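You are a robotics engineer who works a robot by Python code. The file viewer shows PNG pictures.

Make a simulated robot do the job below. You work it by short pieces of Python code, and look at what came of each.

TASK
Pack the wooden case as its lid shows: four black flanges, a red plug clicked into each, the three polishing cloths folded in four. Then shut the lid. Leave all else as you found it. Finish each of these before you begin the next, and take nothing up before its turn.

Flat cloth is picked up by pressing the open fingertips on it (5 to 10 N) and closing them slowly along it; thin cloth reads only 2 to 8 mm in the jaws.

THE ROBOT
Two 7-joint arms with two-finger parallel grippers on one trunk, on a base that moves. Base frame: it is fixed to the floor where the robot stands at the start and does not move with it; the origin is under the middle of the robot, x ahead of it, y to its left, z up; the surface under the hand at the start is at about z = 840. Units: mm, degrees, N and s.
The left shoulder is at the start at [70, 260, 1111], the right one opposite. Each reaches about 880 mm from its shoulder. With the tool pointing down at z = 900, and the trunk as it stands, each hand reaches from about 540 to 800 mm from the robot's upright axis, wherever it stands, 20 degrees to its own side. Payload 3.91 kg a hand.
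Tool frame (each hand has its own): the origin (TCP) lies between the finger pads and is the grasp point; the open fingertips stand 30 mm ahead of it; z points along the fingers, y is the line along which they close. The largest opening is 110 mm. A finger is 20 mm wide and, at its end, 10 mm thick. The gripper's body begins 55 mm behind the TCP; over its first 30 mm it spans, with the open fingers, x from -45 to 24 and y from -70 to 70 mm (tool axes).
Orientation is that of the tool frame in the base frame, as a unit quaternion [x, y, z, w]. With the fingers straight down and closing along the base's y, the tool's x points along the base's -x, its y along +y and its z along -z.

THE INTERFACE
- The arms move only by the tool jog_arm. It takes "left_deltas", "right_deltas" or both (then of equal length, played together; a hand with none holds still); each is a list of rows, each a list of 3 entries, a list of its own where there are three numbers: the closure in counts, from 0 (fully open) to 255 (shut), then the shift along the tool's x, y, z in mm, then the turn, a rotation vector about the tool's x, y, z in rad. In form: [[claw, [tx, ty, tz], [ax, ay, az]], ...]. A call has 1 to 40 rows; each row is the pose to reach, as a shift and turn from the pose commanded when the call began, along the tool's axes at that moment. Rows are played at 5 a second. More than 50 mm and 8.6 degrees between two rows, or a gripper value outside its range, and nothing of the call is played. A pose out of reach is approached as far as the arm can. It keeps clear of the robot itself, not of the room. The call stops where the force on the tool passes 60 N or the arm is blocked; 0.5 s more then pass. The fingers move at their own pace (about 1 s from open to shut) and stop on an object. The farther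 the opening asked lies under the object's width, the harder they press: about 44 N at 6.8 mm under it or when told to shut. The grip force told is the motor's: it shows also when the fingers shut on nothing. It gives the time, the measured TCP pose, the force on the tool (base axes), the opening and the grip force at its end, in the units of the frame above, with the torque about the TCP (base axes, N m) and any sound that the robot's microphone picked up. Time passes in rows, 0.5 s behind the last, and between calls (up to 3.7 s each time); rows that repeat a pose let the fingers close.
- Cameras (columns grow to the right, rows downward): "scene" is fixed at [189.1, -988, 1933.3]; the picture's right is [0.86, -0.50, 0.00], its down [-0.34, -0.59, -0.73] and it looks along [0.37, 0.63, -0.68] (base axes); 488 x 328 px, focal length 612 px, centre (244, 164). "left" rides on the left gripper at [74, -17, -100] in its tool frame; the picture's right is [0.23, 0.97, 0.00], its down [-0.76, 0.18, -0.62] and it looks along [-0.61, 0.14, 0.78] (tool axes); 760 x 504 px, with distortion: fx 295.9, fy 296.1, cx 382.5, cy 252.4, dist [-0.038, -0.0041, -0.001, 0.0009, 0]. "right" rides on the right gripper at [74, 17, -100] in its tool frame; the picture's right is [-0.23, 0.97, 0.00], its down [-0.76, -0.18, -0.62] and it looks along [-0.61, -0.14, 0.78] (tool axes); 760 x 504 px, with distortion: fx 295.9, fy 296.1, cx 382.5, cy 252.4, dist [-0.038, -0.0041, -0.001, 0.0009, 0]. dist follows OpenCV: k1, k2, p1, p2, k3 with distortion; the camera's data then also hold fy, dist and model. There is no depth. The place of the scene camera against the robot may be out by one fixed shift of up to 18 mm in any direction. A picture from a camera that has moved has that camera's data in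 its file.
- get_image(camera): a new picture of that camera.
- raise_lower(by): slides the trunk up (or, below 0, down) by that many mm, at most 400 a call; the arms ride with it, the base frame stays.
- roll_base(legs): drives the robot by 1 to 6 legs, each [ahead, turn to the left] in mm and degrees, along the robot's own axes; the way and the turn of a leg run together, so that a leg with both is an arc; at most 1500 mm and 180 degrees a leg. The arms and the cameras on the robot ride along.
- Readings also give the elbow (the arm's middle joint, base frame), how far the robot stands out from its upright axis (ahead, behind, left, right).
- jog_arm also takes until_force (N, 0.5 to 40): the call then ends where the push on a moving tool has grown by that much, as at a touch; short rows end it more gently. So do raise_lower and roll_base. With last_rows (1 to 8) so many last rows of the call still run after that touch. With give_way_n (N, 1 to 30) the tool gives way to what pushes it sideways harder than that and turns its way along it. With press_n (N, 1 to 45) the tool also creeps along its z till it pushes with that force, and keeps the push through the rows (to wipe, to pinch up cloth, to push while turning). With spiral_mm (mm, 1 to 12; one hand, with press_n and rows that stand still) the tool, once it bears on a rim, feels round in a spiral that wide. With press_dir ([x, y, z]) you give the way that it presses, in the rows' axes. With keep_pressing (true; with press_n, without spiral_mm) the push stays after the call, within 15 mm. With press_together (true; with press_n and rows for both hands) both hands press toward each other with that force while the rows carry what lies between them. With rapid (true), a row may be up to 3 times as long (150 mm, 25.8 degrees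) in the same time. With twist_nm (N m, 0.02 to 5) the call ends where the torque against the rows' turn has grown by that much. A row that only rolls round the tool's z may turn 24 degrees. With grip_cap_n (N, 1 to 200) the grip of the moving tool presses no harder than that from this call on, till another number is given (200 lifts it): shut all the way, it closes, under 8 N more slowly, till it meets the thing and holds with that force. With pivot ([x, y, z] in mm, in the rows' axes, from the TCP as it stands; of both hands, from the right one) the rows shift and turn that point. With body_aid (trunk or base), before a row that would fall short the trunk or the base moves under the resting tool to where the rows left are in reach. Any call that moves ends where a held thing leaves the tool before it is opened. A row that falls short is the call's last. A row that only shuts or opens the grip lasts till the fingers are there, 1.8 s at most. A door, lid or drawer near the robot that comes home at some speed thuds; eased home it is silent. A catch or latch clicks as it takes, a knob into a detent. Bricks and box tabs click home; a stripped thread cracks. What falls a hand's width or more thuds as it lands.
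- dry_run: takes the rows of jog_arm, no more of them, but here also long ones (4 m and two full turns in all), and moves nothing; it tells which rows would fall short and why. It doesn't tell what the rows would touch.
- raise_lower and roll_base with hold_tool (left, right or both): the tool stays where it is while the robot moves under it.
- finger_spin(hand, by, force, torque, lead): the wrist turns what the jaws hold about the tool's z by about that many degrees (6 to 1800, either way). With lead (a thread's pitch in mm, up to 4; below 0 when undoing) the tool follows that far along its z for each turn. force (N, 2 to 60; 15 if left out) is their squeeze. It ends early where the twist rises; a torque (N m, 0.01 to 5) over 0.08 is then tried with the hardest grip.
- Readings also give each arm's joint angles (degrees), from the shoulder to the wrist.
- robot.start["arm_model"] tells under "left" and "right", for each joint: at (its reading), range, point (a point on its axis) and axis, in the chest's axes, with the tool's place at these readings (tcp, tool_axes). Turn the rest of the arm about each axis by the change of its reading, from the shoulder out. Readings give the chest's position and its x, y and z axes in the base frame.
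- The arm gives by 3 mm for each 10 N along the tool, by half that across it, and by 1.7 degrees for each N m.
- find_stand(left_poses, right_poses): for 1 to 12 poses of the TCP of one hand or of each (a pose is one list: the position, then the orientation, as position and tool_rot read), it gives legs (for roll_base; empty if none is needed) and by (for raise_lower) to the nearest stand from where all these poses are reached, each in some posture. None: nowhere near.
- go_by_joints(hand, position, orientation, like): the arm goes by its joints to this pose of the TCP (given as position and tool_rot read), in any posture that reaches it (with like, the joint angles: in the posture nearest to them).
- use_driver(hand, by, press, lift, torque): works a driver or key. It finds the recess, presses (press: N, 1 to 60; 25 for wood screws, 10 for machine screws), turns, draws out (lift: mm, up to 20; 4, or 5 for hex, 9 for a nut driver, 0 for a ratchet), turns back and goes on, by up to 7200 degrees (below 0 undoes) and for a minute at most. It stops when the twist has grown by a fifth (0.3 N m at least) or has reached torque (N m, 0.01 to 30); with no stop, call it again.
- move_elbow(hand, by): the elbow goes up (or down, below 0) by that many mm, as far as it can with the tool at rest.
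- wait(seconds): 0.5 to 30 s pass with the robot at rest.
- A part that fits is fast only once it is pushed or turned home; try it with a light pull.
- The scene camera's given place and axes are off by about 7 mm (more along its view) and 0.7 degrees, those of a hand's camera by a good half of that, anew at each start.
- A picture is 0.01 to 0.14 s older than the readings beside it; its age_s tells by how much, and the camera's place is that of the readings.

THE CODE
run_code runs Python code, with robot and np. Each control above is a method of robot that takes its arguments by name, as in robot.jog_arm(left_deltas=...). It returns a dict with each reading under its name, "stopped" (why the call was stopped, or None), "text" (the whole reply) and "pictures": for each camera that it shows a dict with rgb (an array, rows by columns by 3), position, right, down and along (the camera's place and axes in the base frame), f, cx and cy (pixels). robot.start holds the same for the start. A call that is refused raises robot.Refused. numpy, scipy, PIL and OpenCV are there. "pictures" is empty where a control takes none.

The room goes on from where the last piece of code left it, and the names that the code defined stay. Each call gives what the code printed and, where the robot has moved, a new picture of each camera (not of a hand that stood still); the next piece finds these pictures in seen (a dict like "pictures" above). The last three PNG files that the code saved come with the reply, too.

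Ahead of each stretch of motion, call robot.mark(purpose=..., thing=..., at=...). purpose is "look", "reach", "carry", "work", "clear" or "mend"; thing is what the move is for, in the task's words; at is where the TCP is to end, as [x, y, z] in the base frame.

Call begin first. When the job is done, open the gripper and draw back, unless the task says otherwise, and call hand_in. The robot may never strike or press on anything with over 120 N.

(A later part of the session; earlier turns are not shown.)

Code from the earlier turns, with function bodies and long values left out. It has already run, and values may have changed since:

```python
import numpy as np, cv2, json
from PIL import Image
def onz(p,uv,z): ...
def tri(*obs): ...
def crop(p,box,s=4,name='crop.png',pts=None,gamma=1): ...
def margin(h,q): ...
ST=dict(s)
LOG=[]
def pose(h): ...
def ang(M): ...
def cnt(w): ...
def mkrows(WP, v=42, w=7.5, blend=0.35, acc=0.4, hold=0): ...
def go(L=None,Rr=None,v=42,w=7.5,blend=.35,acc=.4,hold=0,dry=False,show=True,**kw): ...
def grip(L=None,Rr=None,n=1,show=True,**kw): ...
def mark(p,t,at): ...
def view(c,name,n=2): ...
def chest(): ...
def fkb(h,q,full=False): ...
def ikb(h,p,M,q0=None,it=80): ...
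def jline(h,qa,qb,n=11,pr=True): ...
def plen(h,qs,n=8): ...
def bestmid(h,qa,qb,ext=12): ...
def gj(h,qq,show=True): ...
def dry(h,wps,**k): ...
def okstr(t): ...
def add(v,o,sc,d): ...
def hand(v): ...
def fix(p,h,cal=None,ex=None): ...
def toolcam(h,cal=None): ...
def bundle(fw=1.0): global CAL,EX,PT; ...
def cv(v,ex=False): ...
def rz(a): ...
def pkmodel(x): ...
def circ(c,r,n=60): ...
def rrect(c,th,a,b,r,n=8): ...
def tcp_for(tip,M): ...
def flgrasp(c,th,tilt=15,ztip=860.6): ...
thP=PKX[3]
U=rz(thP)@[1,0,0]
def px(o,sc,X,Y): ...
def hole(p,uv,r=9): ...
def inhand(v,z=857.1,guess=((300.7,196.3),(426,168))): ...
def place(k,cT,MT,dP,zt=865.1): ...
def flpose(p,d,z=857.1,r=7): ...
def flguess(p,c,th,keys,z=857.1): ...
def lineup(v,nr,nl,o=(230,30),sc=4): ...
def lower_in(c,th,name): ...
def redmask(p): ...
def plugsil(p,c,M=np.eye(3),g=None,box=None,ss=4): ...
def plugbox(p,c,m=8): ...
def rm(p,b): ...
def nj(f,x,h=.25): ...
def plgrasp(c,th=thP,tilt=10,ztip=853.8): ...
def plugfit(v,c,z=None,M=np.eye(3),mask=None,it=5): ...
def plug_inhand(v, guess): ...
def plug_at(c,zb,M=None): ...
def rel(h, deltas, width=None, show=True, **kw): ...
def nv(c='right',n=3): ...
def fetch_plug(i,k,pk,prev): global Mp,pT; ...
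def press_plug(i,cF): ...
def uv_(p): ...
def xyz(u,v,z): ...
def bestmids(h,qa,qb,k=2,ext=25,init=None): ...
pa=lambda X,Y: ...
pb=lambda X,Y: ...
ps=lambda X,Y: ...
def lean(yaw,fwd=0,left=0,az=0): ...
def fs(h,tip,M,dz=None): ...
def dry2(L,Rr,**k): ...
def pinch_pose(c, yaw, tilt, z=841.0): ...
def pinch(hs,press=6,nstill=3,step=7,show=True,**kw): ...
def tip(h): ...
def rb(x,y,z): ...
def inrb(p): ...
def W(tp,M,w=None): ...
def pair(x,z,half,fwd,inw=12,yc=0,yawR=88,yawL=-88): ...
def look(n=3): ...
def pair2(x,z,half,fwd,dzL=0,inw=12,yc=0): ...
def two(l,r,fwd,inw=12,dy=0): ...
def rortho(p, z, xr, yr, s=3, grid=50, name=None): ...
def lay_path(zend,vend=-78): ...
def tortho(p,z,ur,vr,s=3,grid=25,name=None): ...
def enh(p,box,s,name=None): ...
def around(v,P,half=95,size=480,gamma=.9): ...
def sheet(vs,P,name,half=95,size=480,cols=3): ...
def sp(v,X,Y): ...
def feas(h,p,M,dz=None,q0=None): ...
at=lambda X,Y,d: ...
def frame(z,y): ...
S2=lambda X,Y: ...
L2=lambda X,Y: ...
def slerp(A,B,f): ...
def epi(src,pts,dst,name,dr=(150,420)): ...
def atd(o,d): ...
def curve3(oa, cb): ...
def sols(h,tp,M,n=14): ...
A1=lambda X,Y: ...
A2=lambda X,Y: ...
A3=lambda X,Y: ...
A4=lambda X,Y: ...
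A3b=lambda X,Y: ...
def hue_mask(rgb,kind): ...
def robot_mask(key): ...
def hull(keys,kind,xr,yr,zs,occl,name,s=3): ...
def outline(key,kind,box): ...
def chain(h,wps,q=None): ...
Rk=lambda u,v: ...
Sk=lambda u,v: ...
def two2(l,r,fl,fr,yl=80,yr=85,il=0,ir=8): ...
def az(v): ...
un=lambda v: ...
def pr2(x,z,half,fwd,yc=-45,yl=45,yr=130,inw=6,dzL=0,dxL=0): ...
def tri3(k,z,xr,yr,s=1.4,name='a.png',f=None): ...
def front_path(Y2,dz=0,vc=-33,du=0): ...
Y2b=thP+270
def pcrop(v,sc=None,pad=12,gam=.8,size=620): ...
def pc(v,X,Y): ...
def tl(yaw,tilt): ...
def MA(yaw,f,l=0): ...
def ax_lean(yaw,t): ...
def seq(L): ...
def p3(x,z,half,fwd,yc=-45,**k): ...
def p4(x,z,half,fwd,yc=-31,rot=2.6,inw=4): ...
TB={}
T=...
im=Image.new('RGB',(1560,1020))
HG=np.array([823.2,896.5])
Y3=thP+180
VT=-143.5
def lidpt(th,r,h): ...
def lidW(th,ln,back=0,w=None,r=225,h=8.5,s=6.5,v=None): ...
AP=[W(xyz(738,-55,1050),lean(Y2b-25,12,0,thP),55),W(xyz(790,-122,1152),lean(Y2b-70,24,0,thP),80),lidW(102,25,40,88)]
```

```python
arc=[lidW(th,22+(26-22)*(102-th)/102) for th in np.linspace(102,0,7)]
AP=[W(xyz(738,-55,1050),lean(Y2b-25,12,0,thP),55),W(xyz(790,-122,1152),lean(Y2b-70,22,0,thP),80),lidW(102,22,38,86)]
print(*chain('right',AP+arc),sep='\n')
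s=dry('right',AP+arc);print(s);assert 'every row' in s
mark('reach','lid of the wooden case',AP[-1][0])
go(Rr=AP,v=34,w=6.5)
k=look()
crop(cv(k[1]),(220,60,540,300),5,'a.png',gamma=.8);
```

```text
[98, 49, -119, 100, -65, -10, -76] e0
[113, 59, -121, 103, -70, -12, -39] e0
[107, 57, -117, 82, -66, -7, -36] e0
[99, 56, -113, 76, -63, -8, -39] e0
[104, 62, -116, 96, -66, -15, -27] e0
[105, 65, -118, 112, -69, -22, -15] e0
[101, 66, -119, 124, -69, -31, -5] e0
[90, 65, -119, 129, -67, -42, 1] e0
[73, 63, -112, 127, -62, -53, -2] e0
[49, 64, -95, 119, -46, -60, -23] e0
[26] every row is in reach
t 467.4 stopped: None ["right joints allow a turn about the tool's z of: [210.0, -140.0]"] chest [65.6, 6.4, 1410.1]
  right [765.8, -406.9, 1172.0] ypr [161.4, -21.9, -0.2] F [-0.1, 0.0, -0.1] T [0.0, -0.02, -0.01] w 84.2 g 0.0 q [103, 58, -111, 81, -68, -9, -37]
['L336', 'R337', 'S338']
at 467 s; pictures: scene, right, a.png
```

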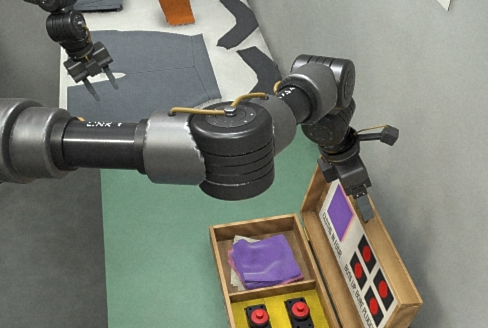

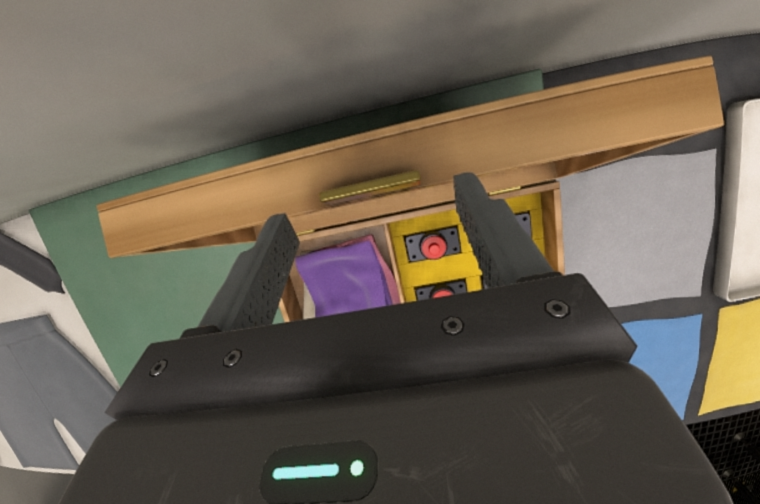

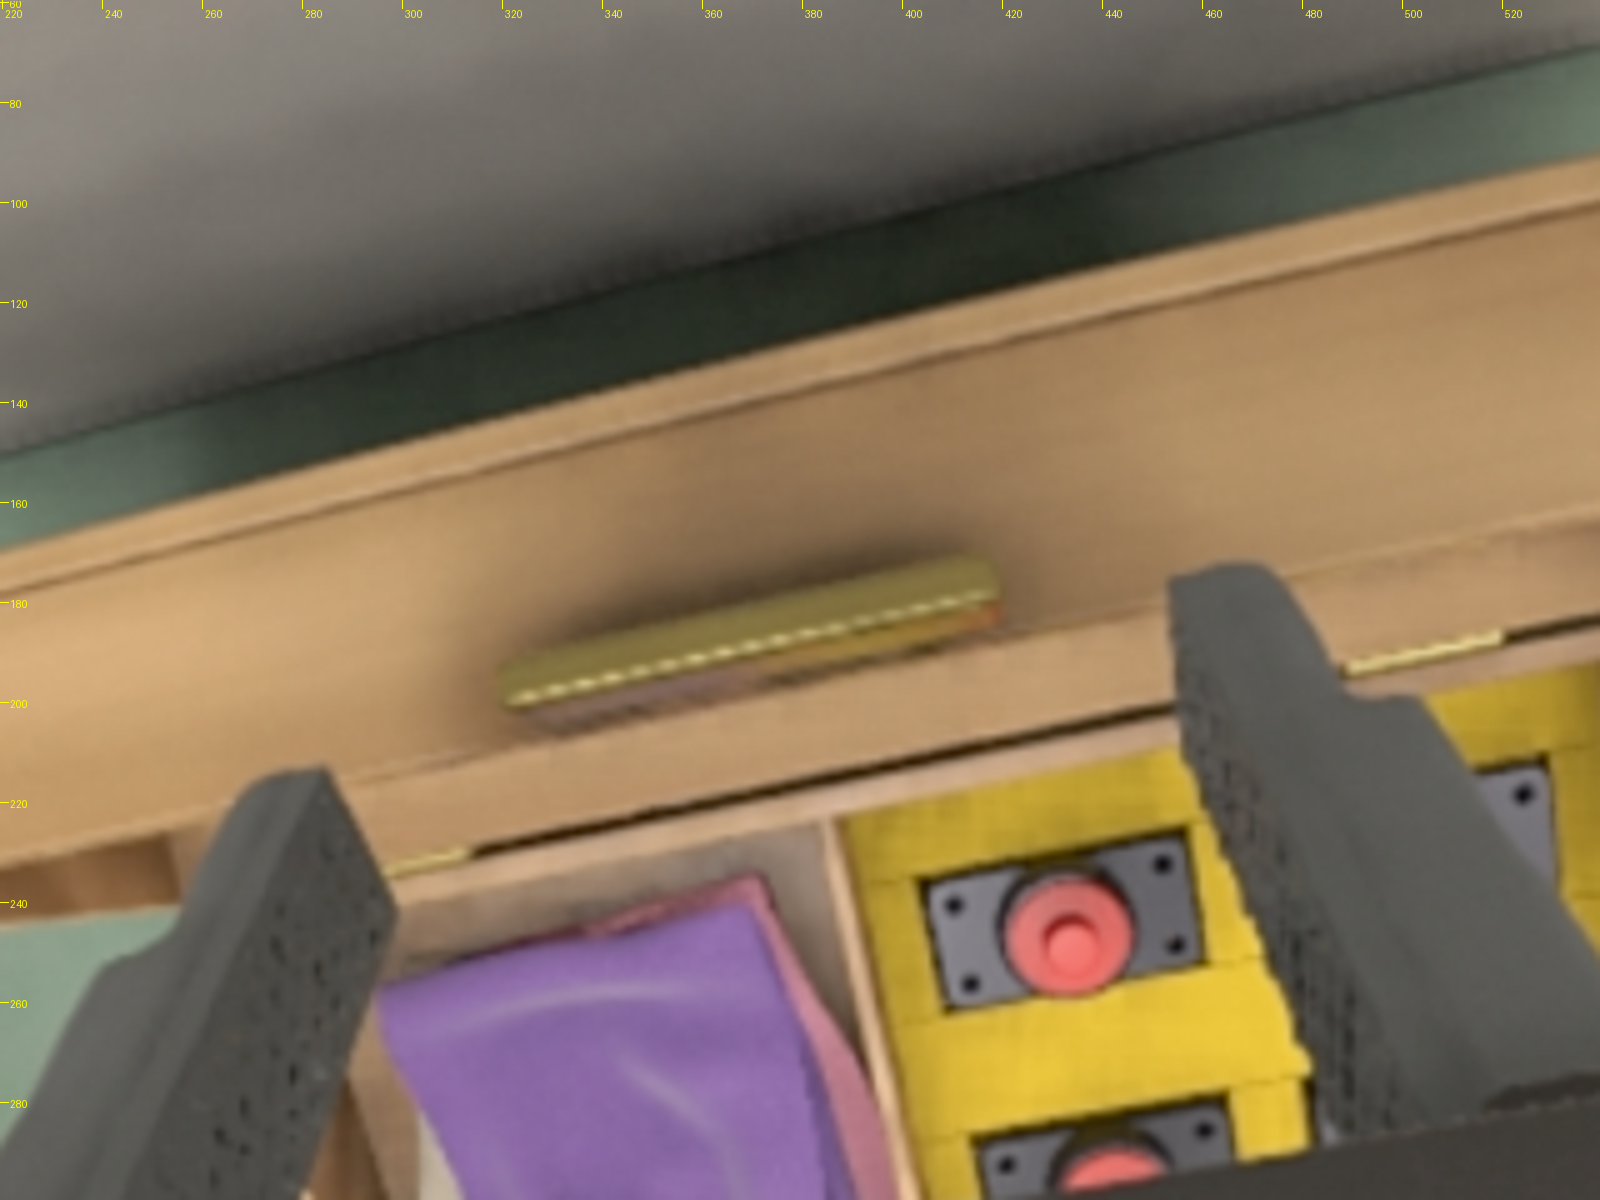

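```python
A_,B_,C_=cv('R337'),cv('R328'),cv('L40')
print(uv_(A_['position']).round())
def lidc(P,th=102):
    q=uv_(P);d=np.array([q[0],q[2]])-HG;t=np.radians(th);return np.array([d@[-np.cos(t),np.sin(t)],d@[np.sin(t),np.cos(t)],q[1]]).round(1)
for n,o in dict(topR=[(A_,(419,179.5)),(B_,(743,240))],topR2=[(A_,(419,179.5)),(C_,(632.5,254.5))],topL=[(A_,(321,201)),(C_,(614,226.5))],baseR=[(A_,(417.5,184.5)),(B_,(719,234))],baseL=[(A_,(326,205)),(B_,(748,176))],
   lidLi=[(A_,(109,257)),(C_,(519,138))],lidLo=[(A_,(97.5,205)),(C_,(525.5,122))],lidRi=[(A_,(723,124)),(B_,(650,343))]).items():
    X,e=tri(*o);print(n,uv_(X).round(1),lidc(X),e)
for z in(1119,1121,1123):
    print(z,[lidc(np.ravel(onz(A_,uv,z))) for uv in((321,201),(419,179.5),(319,193),(416,170.5))])
im=crop(B_,(620,150,760,360),6,'a.png',gamma=.8)
```

```text
[ 885. -168. 1292.]
topR [ 873.4 -172.4 1121. ] [ 230.     2.4 -172.4] [0.2, 0.2]
topR2 [ 874.3 -171.6 1118.6] [ 227.9    3.8 -171.6] [1.5, 1.5]
topL [ 874.6 -112.2 1118.5] [ 227.8    4.1 -112.2] [1.9, 1.9]
baseR [ 869.2 -171.8 1104.1] [ 212.6    1.8 -171.8] [0.3, 0.3]
baseL [ 868.9 -112.2 1104.2] [ 212.7    1.5 -112.2] [0.6, 0.6]
lidLi [ 865.5   71.7 1096.8] [204.7  -0.3  71.7] [2.1, 2.1]
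lidLo [ 906.5   67.2 1093.5] [210.   40.5  67.2] [0.1, 0.1]
lidRi [ 868.7 -355.2 1098.5] [ 207.     2.5 -355.2] [1.6, 1.6]
1119 [array([ 228.1,    2.7, -113.8]), array([ 228. ,    2.6, -172.6]), array([ 229.1,    7.4, -113.9]), array([ 229.1,    7.7, -171.9])]
1121 [array([ 230. ,    2.4, -114.4]), array([ 230. ,    2.3, -172.6]), array([ 231. ,    7. , -114.5]), array([ 231.1,    7.4, -171.8])]
1123 [array([ 232. ,    2.1, -115. ]), array([ 232. ,    2. , -172.5]), array([ 233. ,    6.7, -115.1]), array([ 233. ,    7. , -171.8])]
at 467 s; pictures: a.png
```

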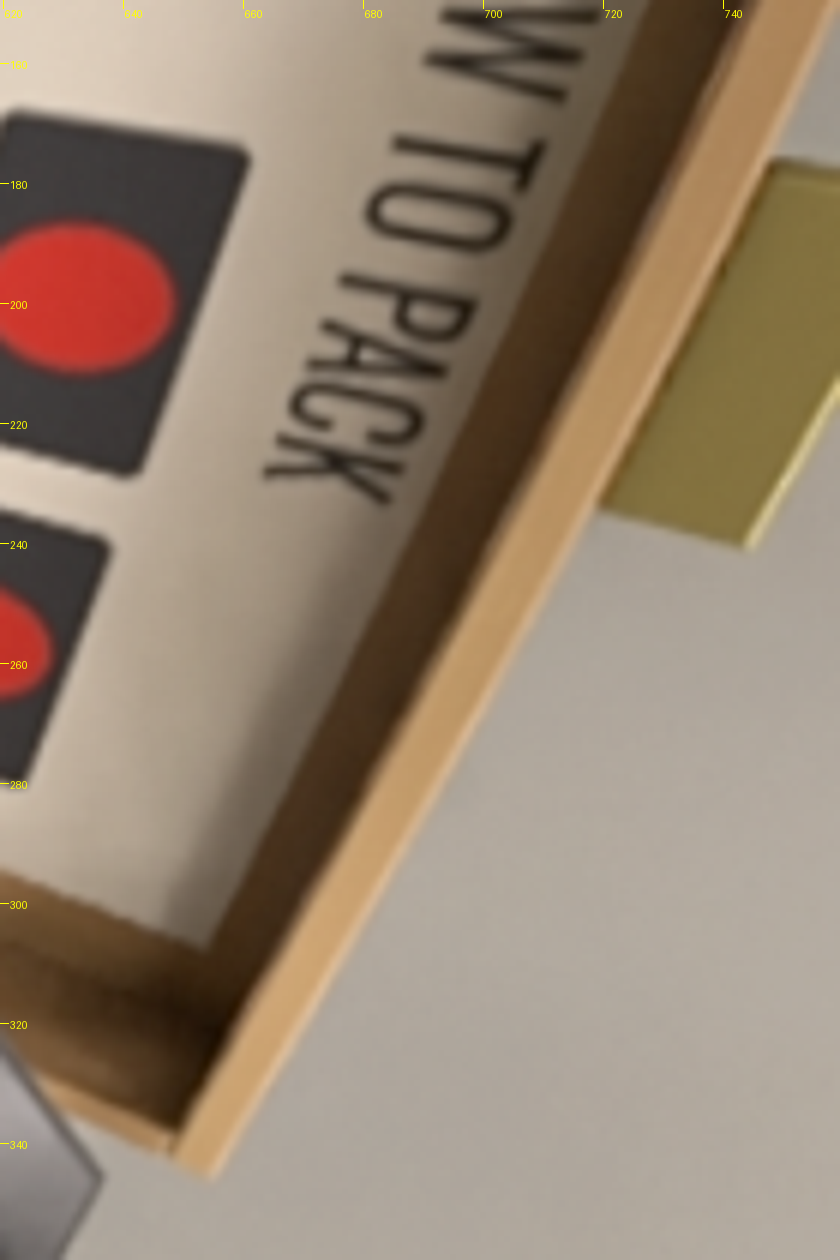

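```python
VT=-143.
def LW(th,back=0,w=None): return lidW(th,22+4*(102-th)/102,back,w,r=225.8,h=4.8)
P=[LW(102,0,74)]
s=dry('right',P);assert 'every row' in s,s
mark('reach','lid of the wooden case',P[-1][0])
go(Rr=P,v=12)
grip(Rr=40,n=3,grip_cap_n=14)
print(lidc(tip('right')))
k=look()
crop(cv(k[1]),(220,60,540,300),4,'a.png',gamma=.8);
```

```text
t 468.9 stopped: None ["right joints allow a turn about the tool's z of: [220.0, -140.0]"] chest [65.6, 6.8, 1410.1]
  right [776.0, -409.3, 1137.8] ypr [161.6, -22.1, 0.2] F [0.0, 0.0, 0.2] T [-0.01, 0.01, -0.01] w 74.2 g 0.2 q [99, 56, -111, 77, -64, -10, -39]
t 470.9 stopped: None ["right joints allow a turn about the tool's z of: [220.0, -140.0]"] chest [65.7, 7.0, 1410.1]
  right [776.5, -409.2, 1137.8] ypr [161.6, -22.0, 0.1] F [0.6, 1.8, -0.2] T [0.0, -0.05, 0.01] w 59.9 g 13.3 q [99, 56, -111, 77, -64, -9, -39]
[ 220.1    8.5 -142.7]
['L339', 'R340', 'S341']
at 471 s; pictures: scene, right, a.png
```

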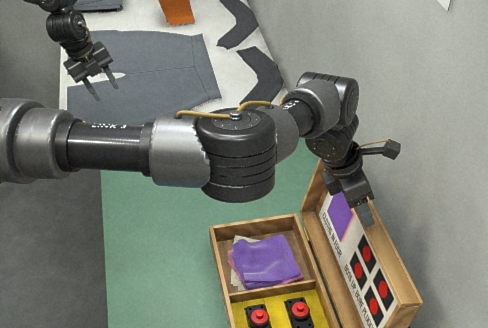

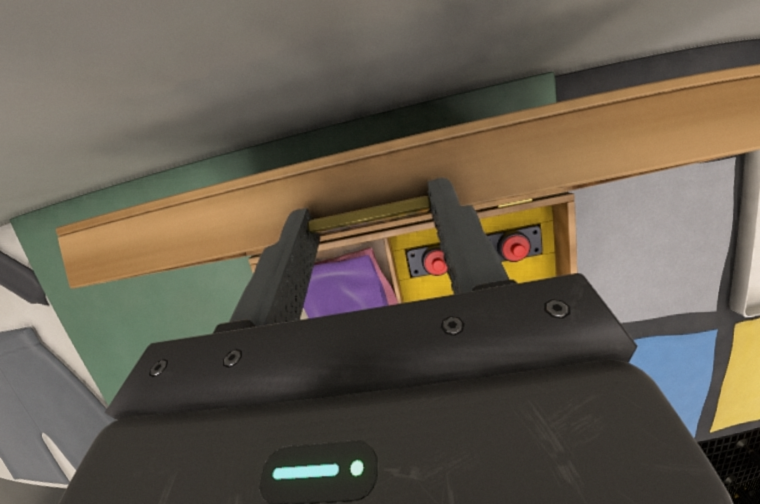

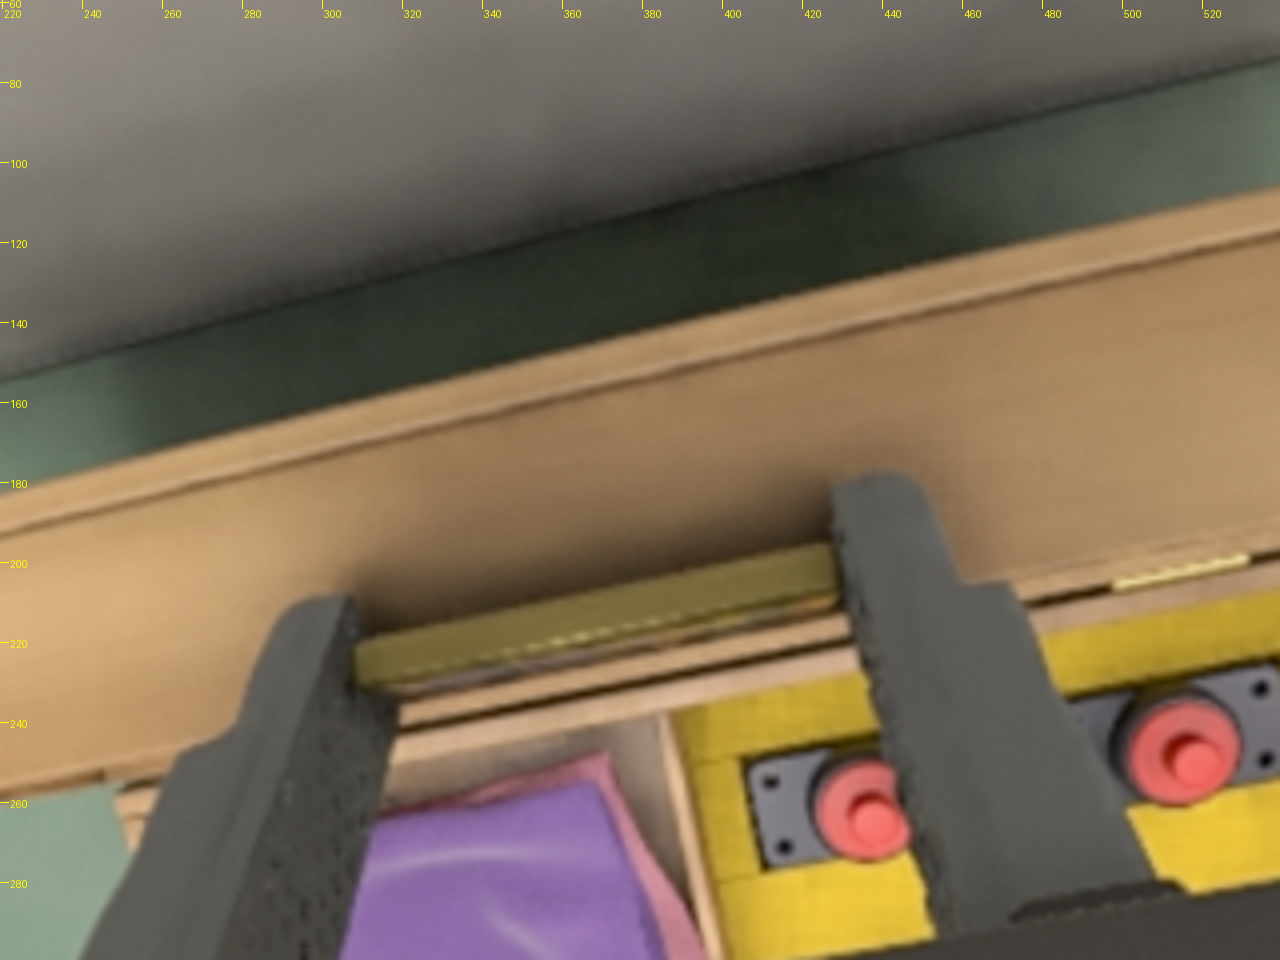

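```python
P=[LW(th) for th in np.linspace(102,66,10)[1:]]
s=dry('right',P);assert 'every row' in s,s
mark('work','lid of the wooden case',LW(0)[0])
go(Rr=P,v=13,acc=.3,blend=.45)
F=np.array(ST['right_contact_force']);print('F uvz',(rz(-thP)@F).round(1),lidc(tip('right'),66))
k=look()
crop(cv(k[1]),(220,60,540,300),4,'a.png',gamma=.8);
```

```text
t 474.2 stopped: None ["right joints allow a turn about the tool's z of: [180.0, -160.0]"] chest [65.7, 7.0, 1411.7]
  right [644.2, -365.1, 1126.4] ypr [161.5, -23.8, -0.1] F [1.1, 1.5, -0.2] T [-0.1, -0.05, -0.05] w 59.9 g 13.3 q [99, 67, -110, 115, -72, -25, -14]
F uvz [ 0.6  1.8 -0.2] [ 219.4    5.2 -142.6]
['L342', 'R343', 'S344']
at 474 s; pictures: scene, right, a.png
```

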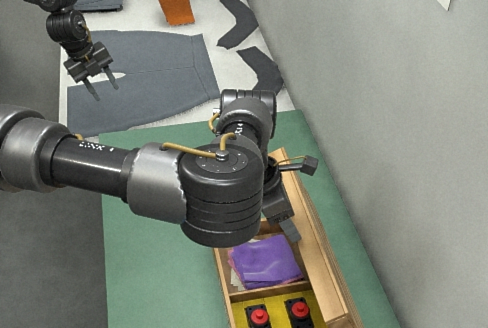

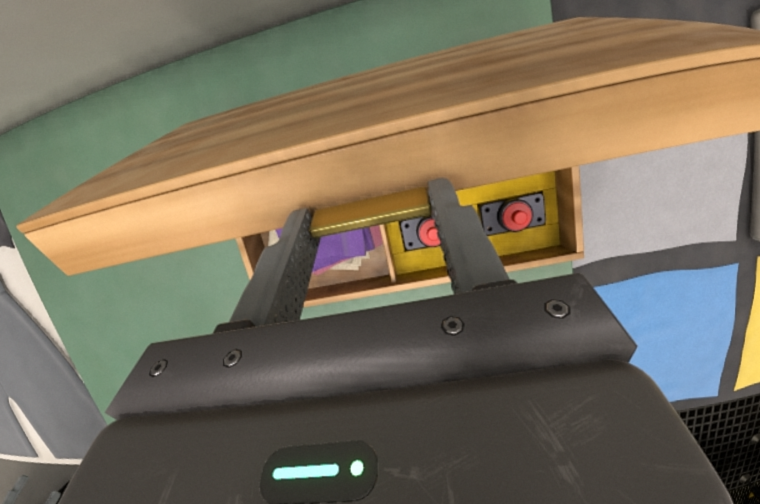

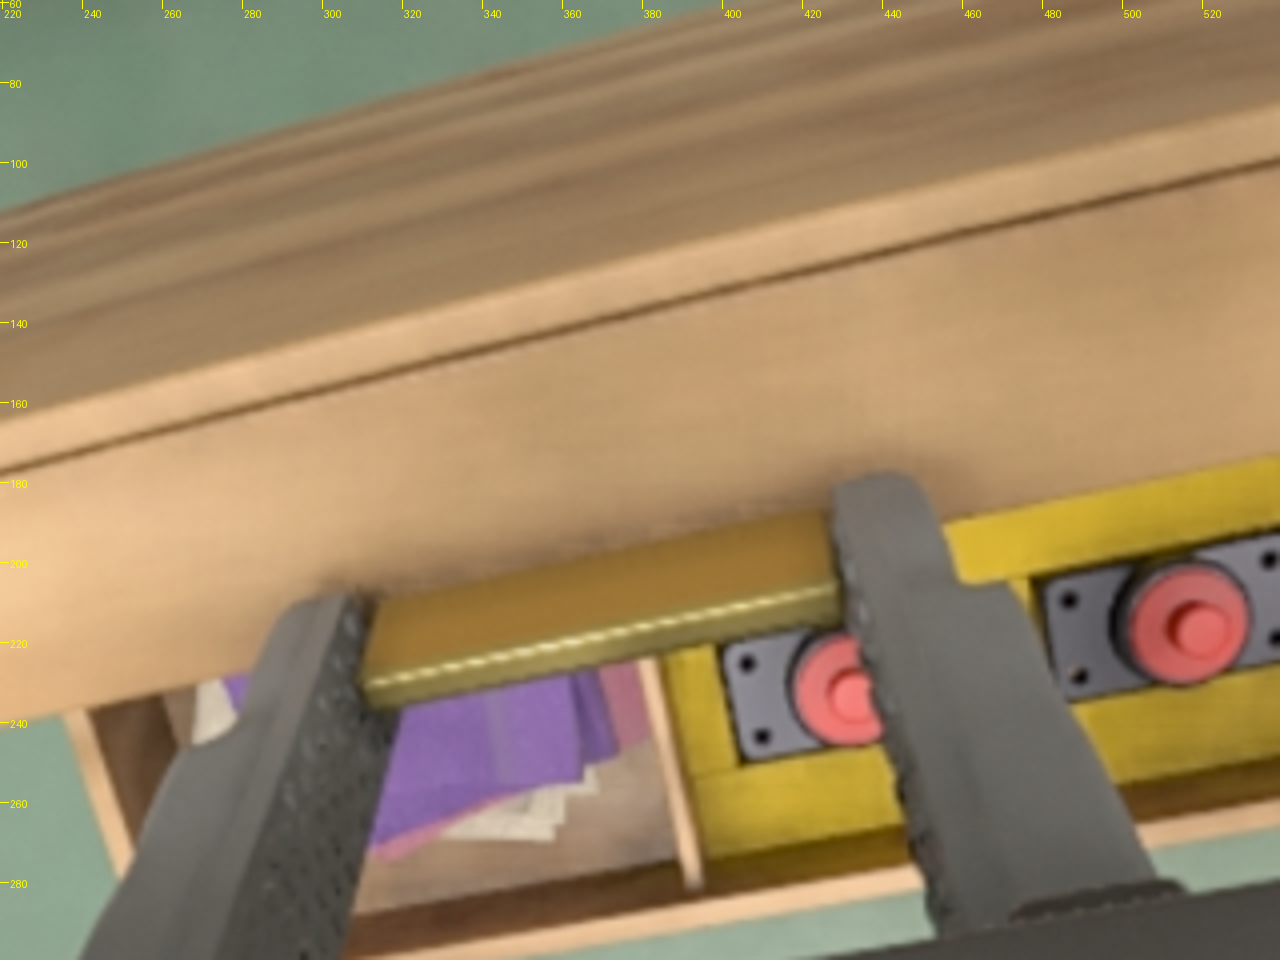

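```python
P=[LW(th) for th in np.linspace(66,4,16)[1:]]
s=dry('right',P+[LW(-1.5)]);assert 'every row' in s,s
mark('work','lid of the wooden case',LW(0)[0])
go(Rr=P,v=14,acc=.25,blend=.45)
F=np.array(ST['right_contact_force']);print('F uvz',(rz(-thP)@F).round(1),lidc(tip('right'),4))
k=look()
crop(cv(k[1]),(220,60,540,300),4,'a.png',gamma=.8);
```

```text
t 478.8 stopped: None ["right joints allow a turn about the tool's z of: [190.0, -160.0]"] chest [66.2, 6.9, 1410.5]
  right [512.3, -321.4, 938.7] ypr [161.7, -25.7, 0.2] F [2.4, 3.3, -2.1] T [0.08, -0.12, -0.01] w 59.9 g 13.7 q [69, 60, -121, 121, -43, -58, -13]
F uvz [ 1.2  3.9 -2.1] [ 223.1   -0.4 -143. ]
['L345', 'R346', 'S347']
at 479 s; pictures: scene, right, a.png
```

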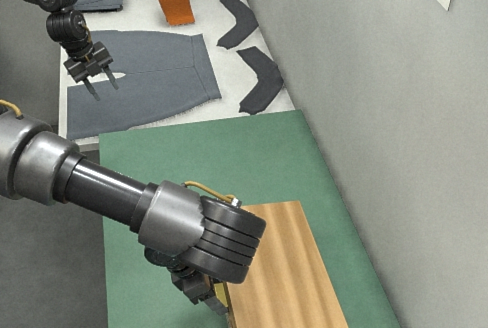

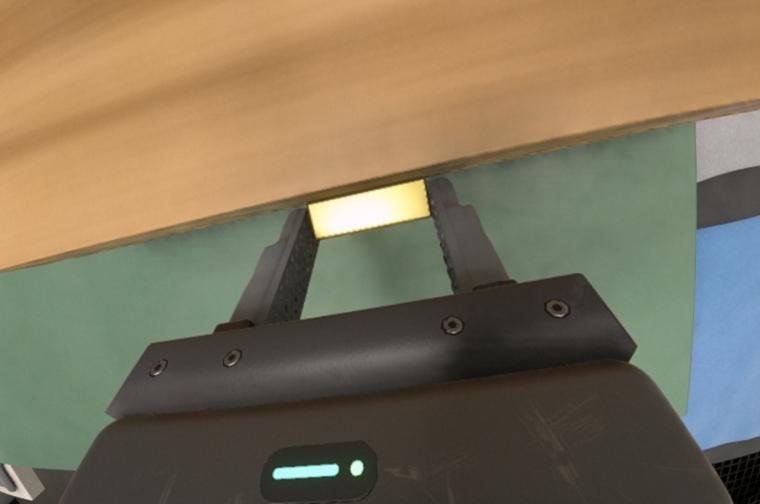

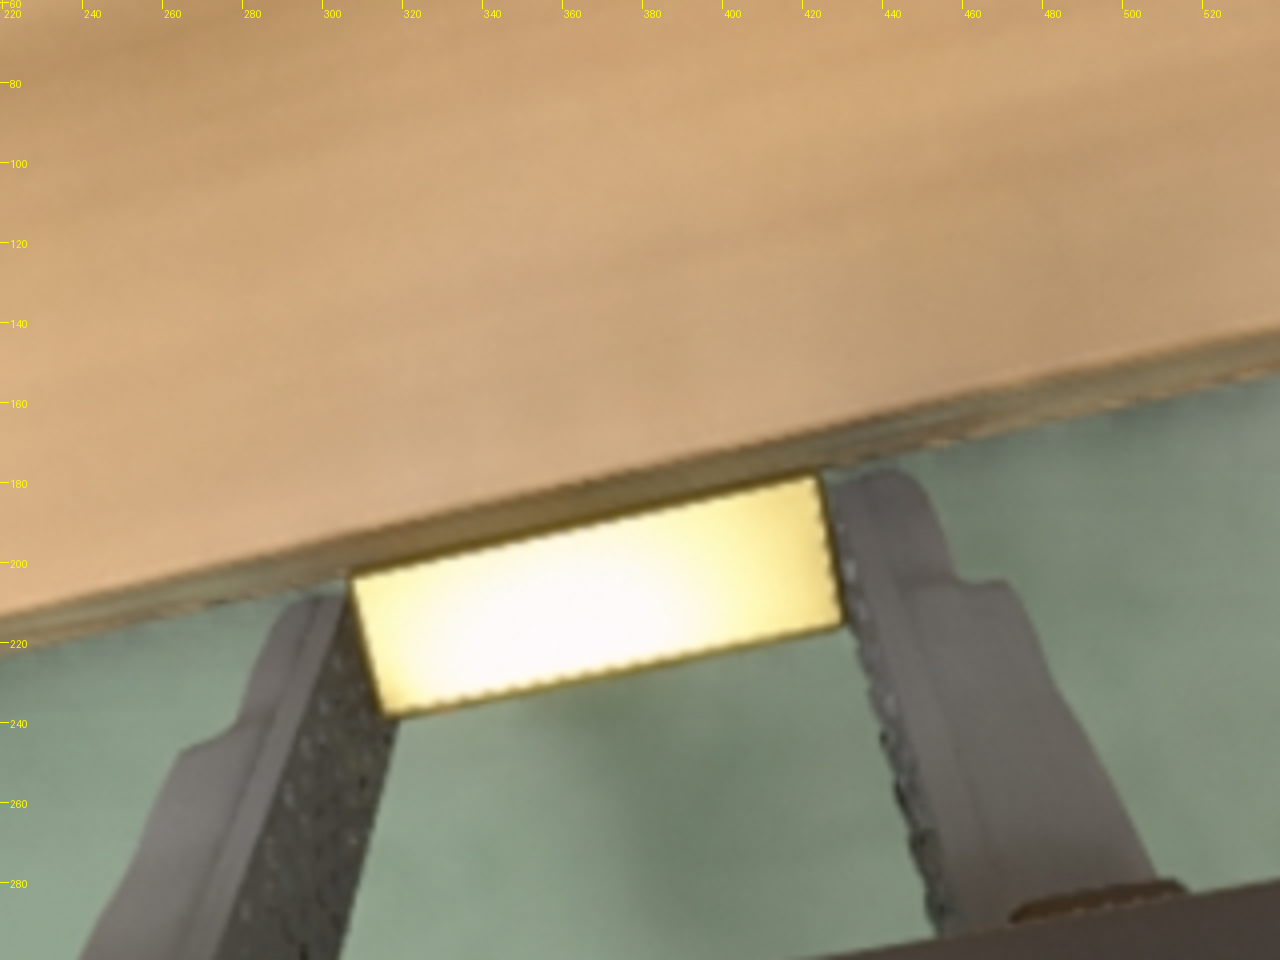

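```python
d=[-U*0.6*f-np.array([0,0,22.])*f for f in np.linspace(0,1,10)[1:]]
mark('work','lid of the wooden case',LW(0)[0])
r=rel('right',d,until_force=7)
F=np.array(ST['right_contact_force']);print('F uvz',(rz(-thP)@F).round(1),lidc(tip('right'),0),uv_(tip('right')))
k=look()
crop(cv(k[2]),(170,185,370,328),7,'a.png',gamma=.8);
```

```text
t 481.0 stopped: stopped in row 8 (right hand): the force on the tool changed by as much as was asked; the commanded pose now lies on the row's line, as far along as the tool got ["right joints allow a turn about the tool's z of: [200.0, -160.0]", "stopped in row 8 (right hand): the force on the tool changed by as much as was asked; the commanded pose now lies on the row's line, as far along as the tool got"] chest [65.7, 7.1, 1410.4]
  right [511.4, -321.2, 923.7] ypr [161.6, -25.8, 0.2] F [2.6, 2.6, -0.4] T [0.03, -0.03, -0.02] w 59.9 g 13.7 q [66, 60, -121, 119, -37, -58, -18]
F uvz [ 1.6  3.3 -0.4] [ 223.4    0.2 -143.1] [ 599.8 -143.1  896.7]
['L348', 'R349', 'S350']
at 481 s; pictures: scene, right, a.png
```

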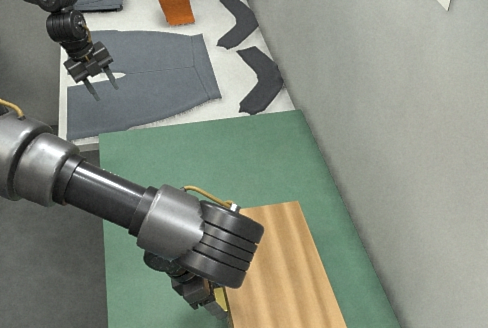

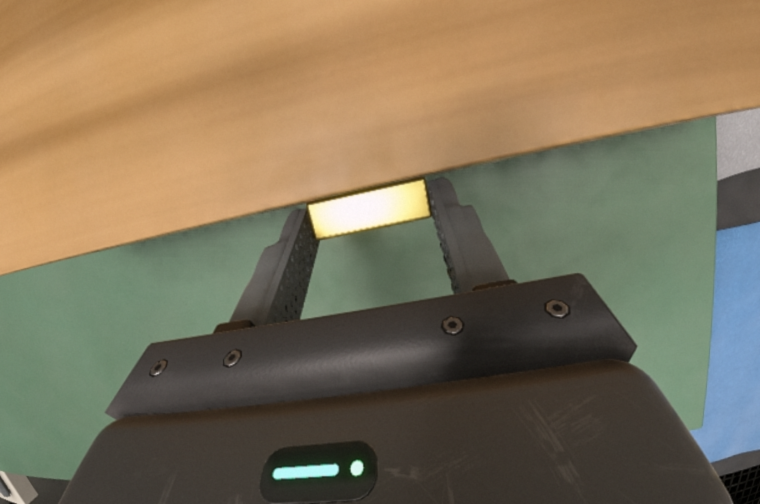

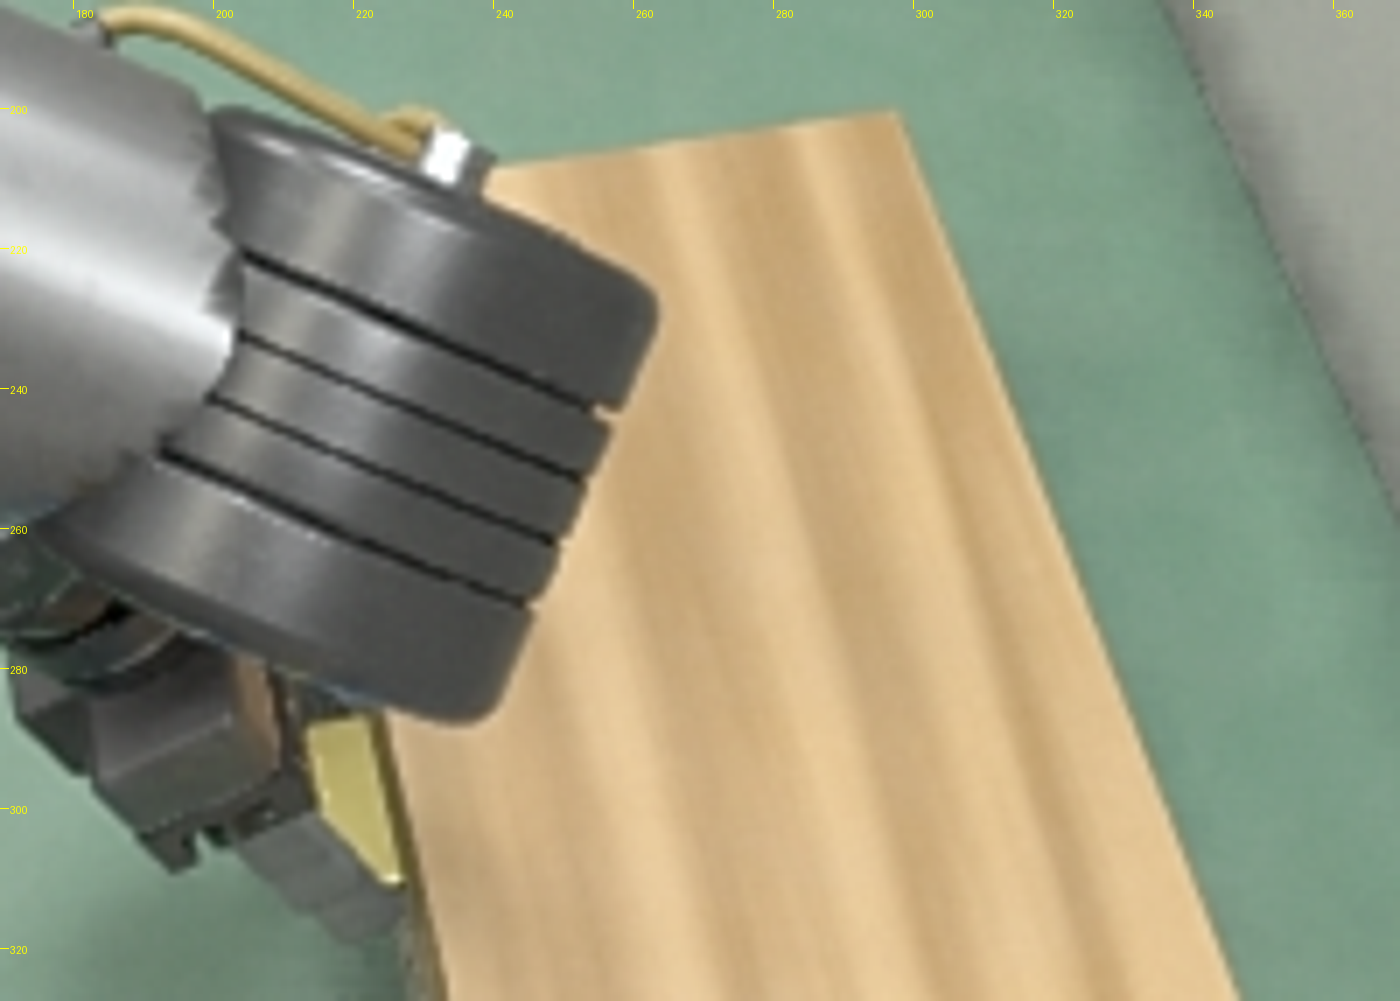

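```python
M=pose('right')[1];t0=tip('right').copy()
P=[W(t0-2*U,M,76),W(t0-22*U+[0,0,22],M,92),W(xyz(525,-150,1010),lean(Y3,30,0,thP),105)]
s=dry('right',P);print(s);assert 'every row' in s
mark('clear','lid of the wooden case',P[-1][0])
grip(Rr=76,show=False)
go(Rr=P[1:],v=[14,28])
k=look()
crop(cv(k[1]),(0,0,760,300),2,'a.png',gamma=.75);
```

```text
[6] right hand would fall short: row 4, 5, 6 (row 4: joint 3, 5 at its end (1 is at the shoulder); short by 7.0 mm and 1.0 degrees; the last pose is in reach with the trunk moved by -450.0 mm; with body_aid the robot looks for a place from which the rows are in reach)
Traceback (most recent call last):
  File "code261", line 3, in <module>
    s=dry('right',P);print(s);assert 'every row' in s
                                     ^^^^^^^^^^^^^^^^
AssertionError
at 481 s; pictures: scene
```

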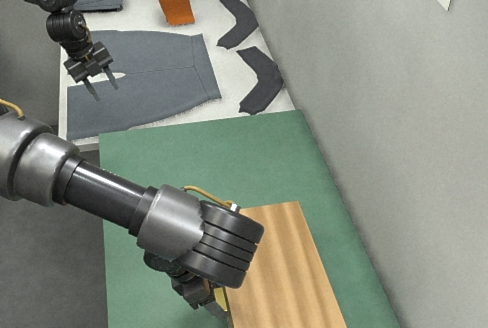

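```python
for e,ln,yw in(((540,-120,1010),24,0),((530,-60,1010),25,0),((520,0,1020),28,0),((500,20,1030),28,-10),((520,-20,1030),32,0)):
    P=[W(t0-16*U+[0,0,26],M,92),W(xyz(*e),lean(Y3+yw,ln,0,thP),105)]
    print(e,ln,dry('right',P,v=[14,28])[:140])
```

```text
(540, -120, 1010) 24 [9] right hand would fall short: row 9 (row 9: joint 3, 4 at its end (1 is at the shoulder); short by 5.0 mm and 0.0 degrees; another postur
(530, -60, 1010) 25 [10] every row is in reach
(520, 0, 1020) 28 [12] every row is in reach
(500, 20, 1030) 28 [13] every row is in reach
(520, -20, 1030) 32 [11] right hand would fall short: row 8, 9, 10, 11 (row 8: joint 3, 5 at its end (1 is at the shoulder); short by 29.0 mm and 1.0 degrees; a
at 481 s; pictures: scene
```

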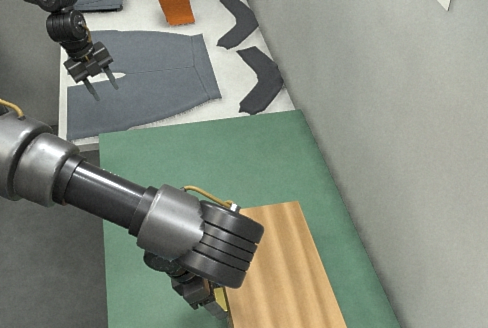

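```python
P=[W(t0-18*U+[0,0,32],M,94),W(xyz(515,5,1025),lean(Y3,28,0,thP),108)]
s=dry('right',P,v=[14,28]);assert 'every row' in s,s
mark('clear','lid of the wooden case',P[-1][0])
grip(Rr=78,show=True)
go(Rr=P,v=[14,28])
k=look()
crop(cv(k[1]),(0,0,760,300),2,'a.png',gamma=.75);crop(cv(k[2]),(170,185,370,328),7,'b.png',gamma=.8);
```

```text
t 481.8 stopped: None ["right joints allow a turn about the tool's z of: [200.0, -160.0]"] chest [65.4, 6.5, 1410.5]
  right [510.7, -322.5, 923.4] ypr [161.6, -25.8, 0.2] F [0.4, 0.3, -0.3] T [-0.05, 0.02, -0.03] w 78.0 g 0.0 q [66, 60, -121, 119, -37, -58, -18]
t 484.7 stopped: None ["right joints allow a turn about the tool's z of: [80.0, -260.0]"] chest [65.7, 6.8, 1410.6]
  right [477.9, -152.7, 1052.1] ypr [161.8, -27.7, 0.1] F [0.2, -0.2, -0.1] T [0.01, 0.02, 0.0] w 106.9 g 0.1 q [98, -3, -146, 141, -75, -42, 86]
['L351', 'R352', 'S353']
at 485 s; pictures: scene, right, a.png, b.png
```

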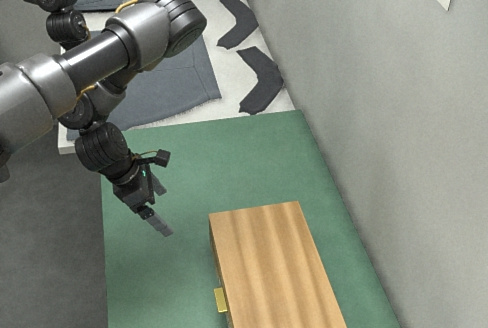

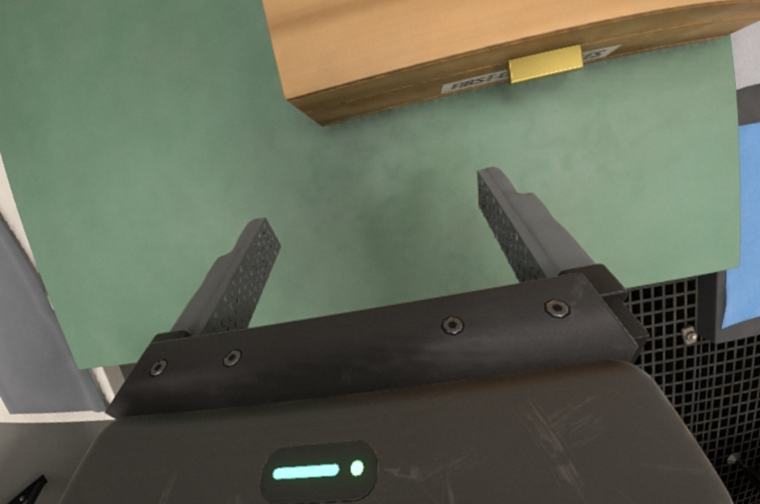

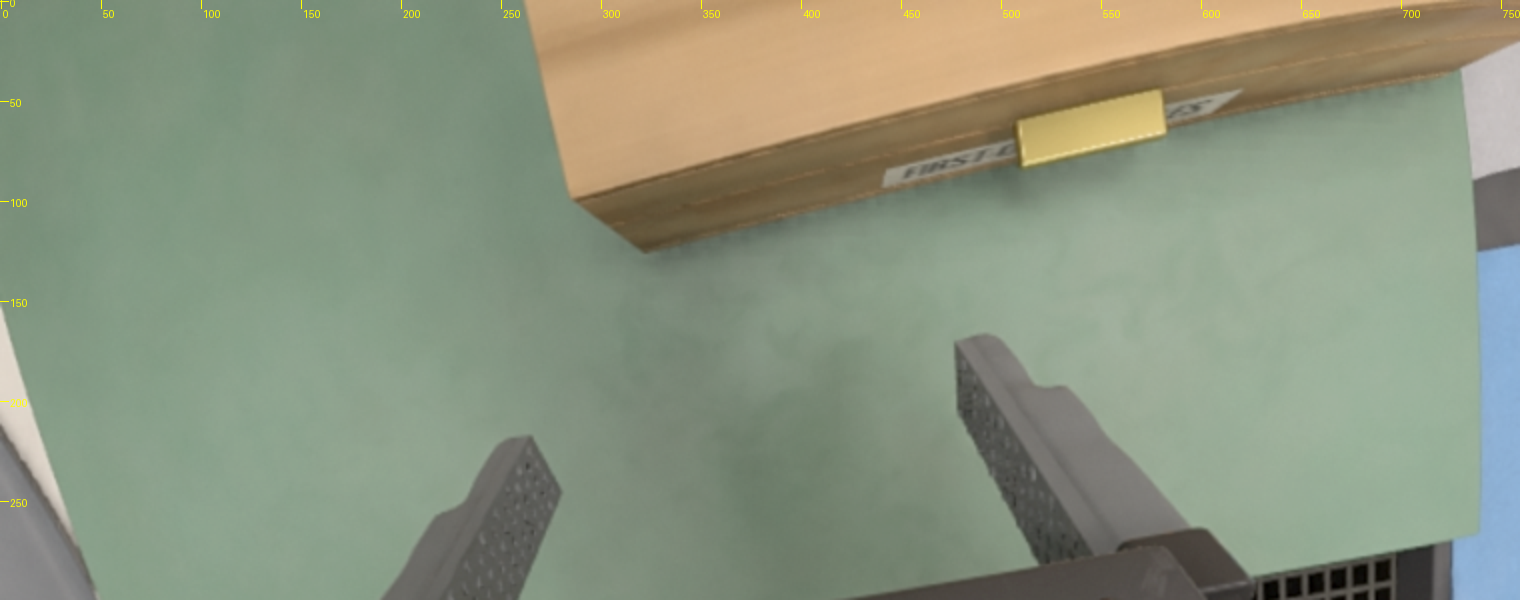

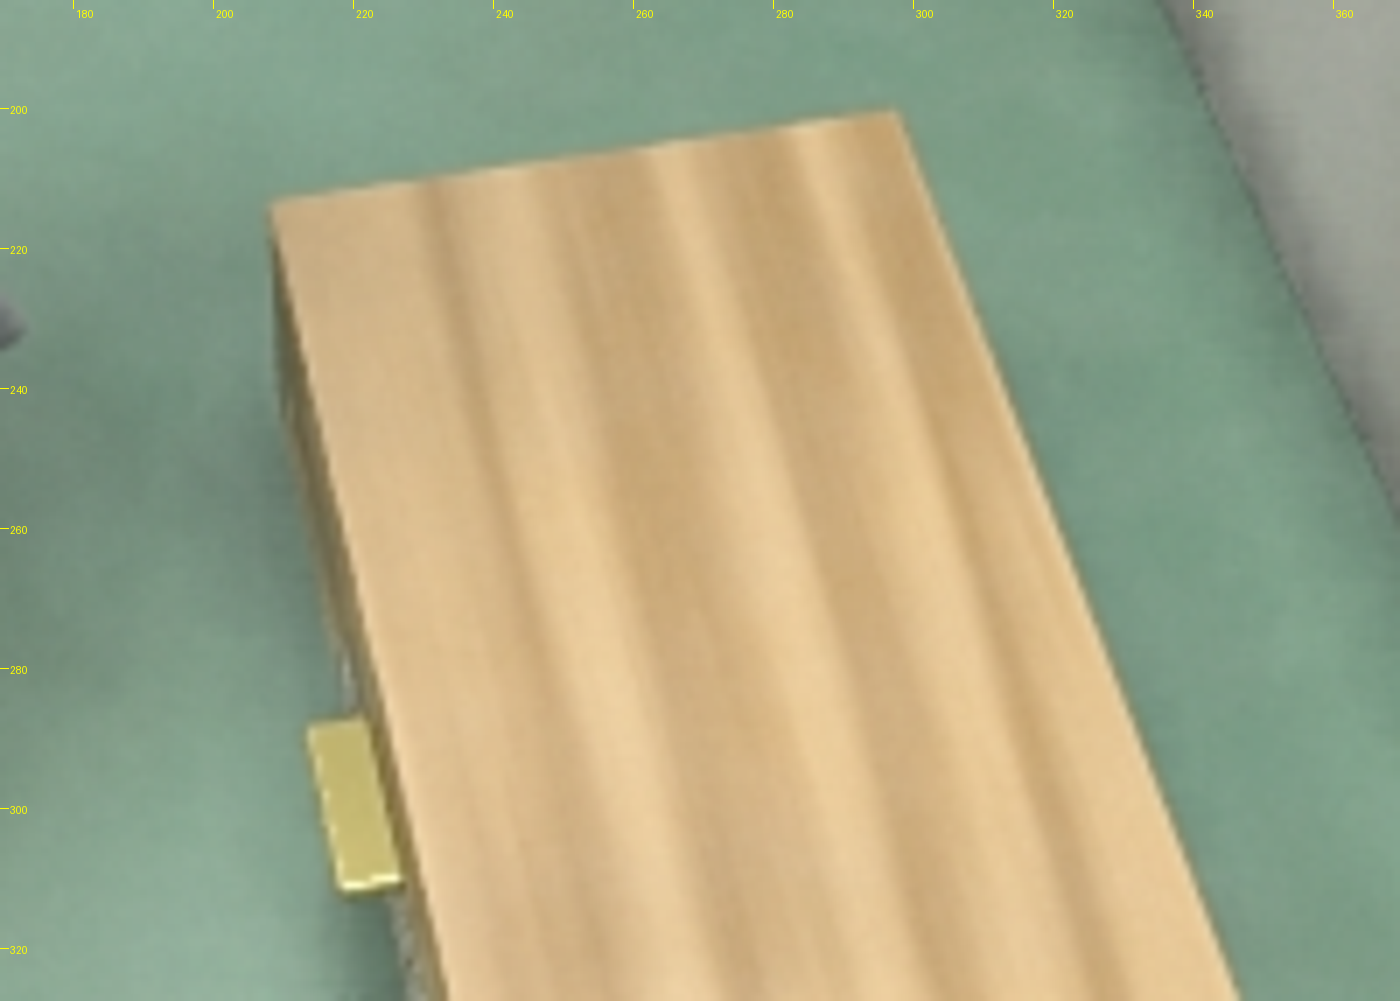

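```python
R_=cv('R352')
print('front-left foot now',uv_(np.ravel(onz(R_,(322,126),840.5))).round(1),'before',uv_(PT['bFL']).round(1))
print('front-right foot now',uv_(np.ravel(onz(R_,(729,35),840.5))).round(1),'before',uv_(PT['bFR']).round(1))
X,e=tri((R_,(285,99)),(cv('S353'),(208-1,213.5-2)));print('lid front-left top',uv_(X).round(1),e)
im=Image.new('RGB',(1962,656));im.paste(Image.fromarray(cv('S0')['rgb']).resize((976,656),Image.BICUBIC),(0,0));im.paste(Image.fromarray(cv('S353')['rgb']).resize((976,656),Image.BICUBIC),(986,0));im.save('a.png')
print([ (l.get('time'),[x for x in l['text'].split('\n') if 'sound' in x.lower() or 'thud' in x or 'click' in x]) for l in LOG if any(w in l['text'].lower() for w in('sound','thud','click','crack'))])
print(inrb(tip('left')).round(),ST['left_gripper_width'],ST['right_gripper_width'])
```

```text
front-left foot now [608.6  64.9 840.5] before [612.7  63.4 841.5]
front-right foot now [ 610.9 -360.2  840.5] before [ 613.2 -353.8  840.3]
lid front-left top [609.2  64.7 941.9] [1.9, 1.9]
[]
[546. 240. 990.] 46.4 106.9
at 485 s; pictures: a.png
```

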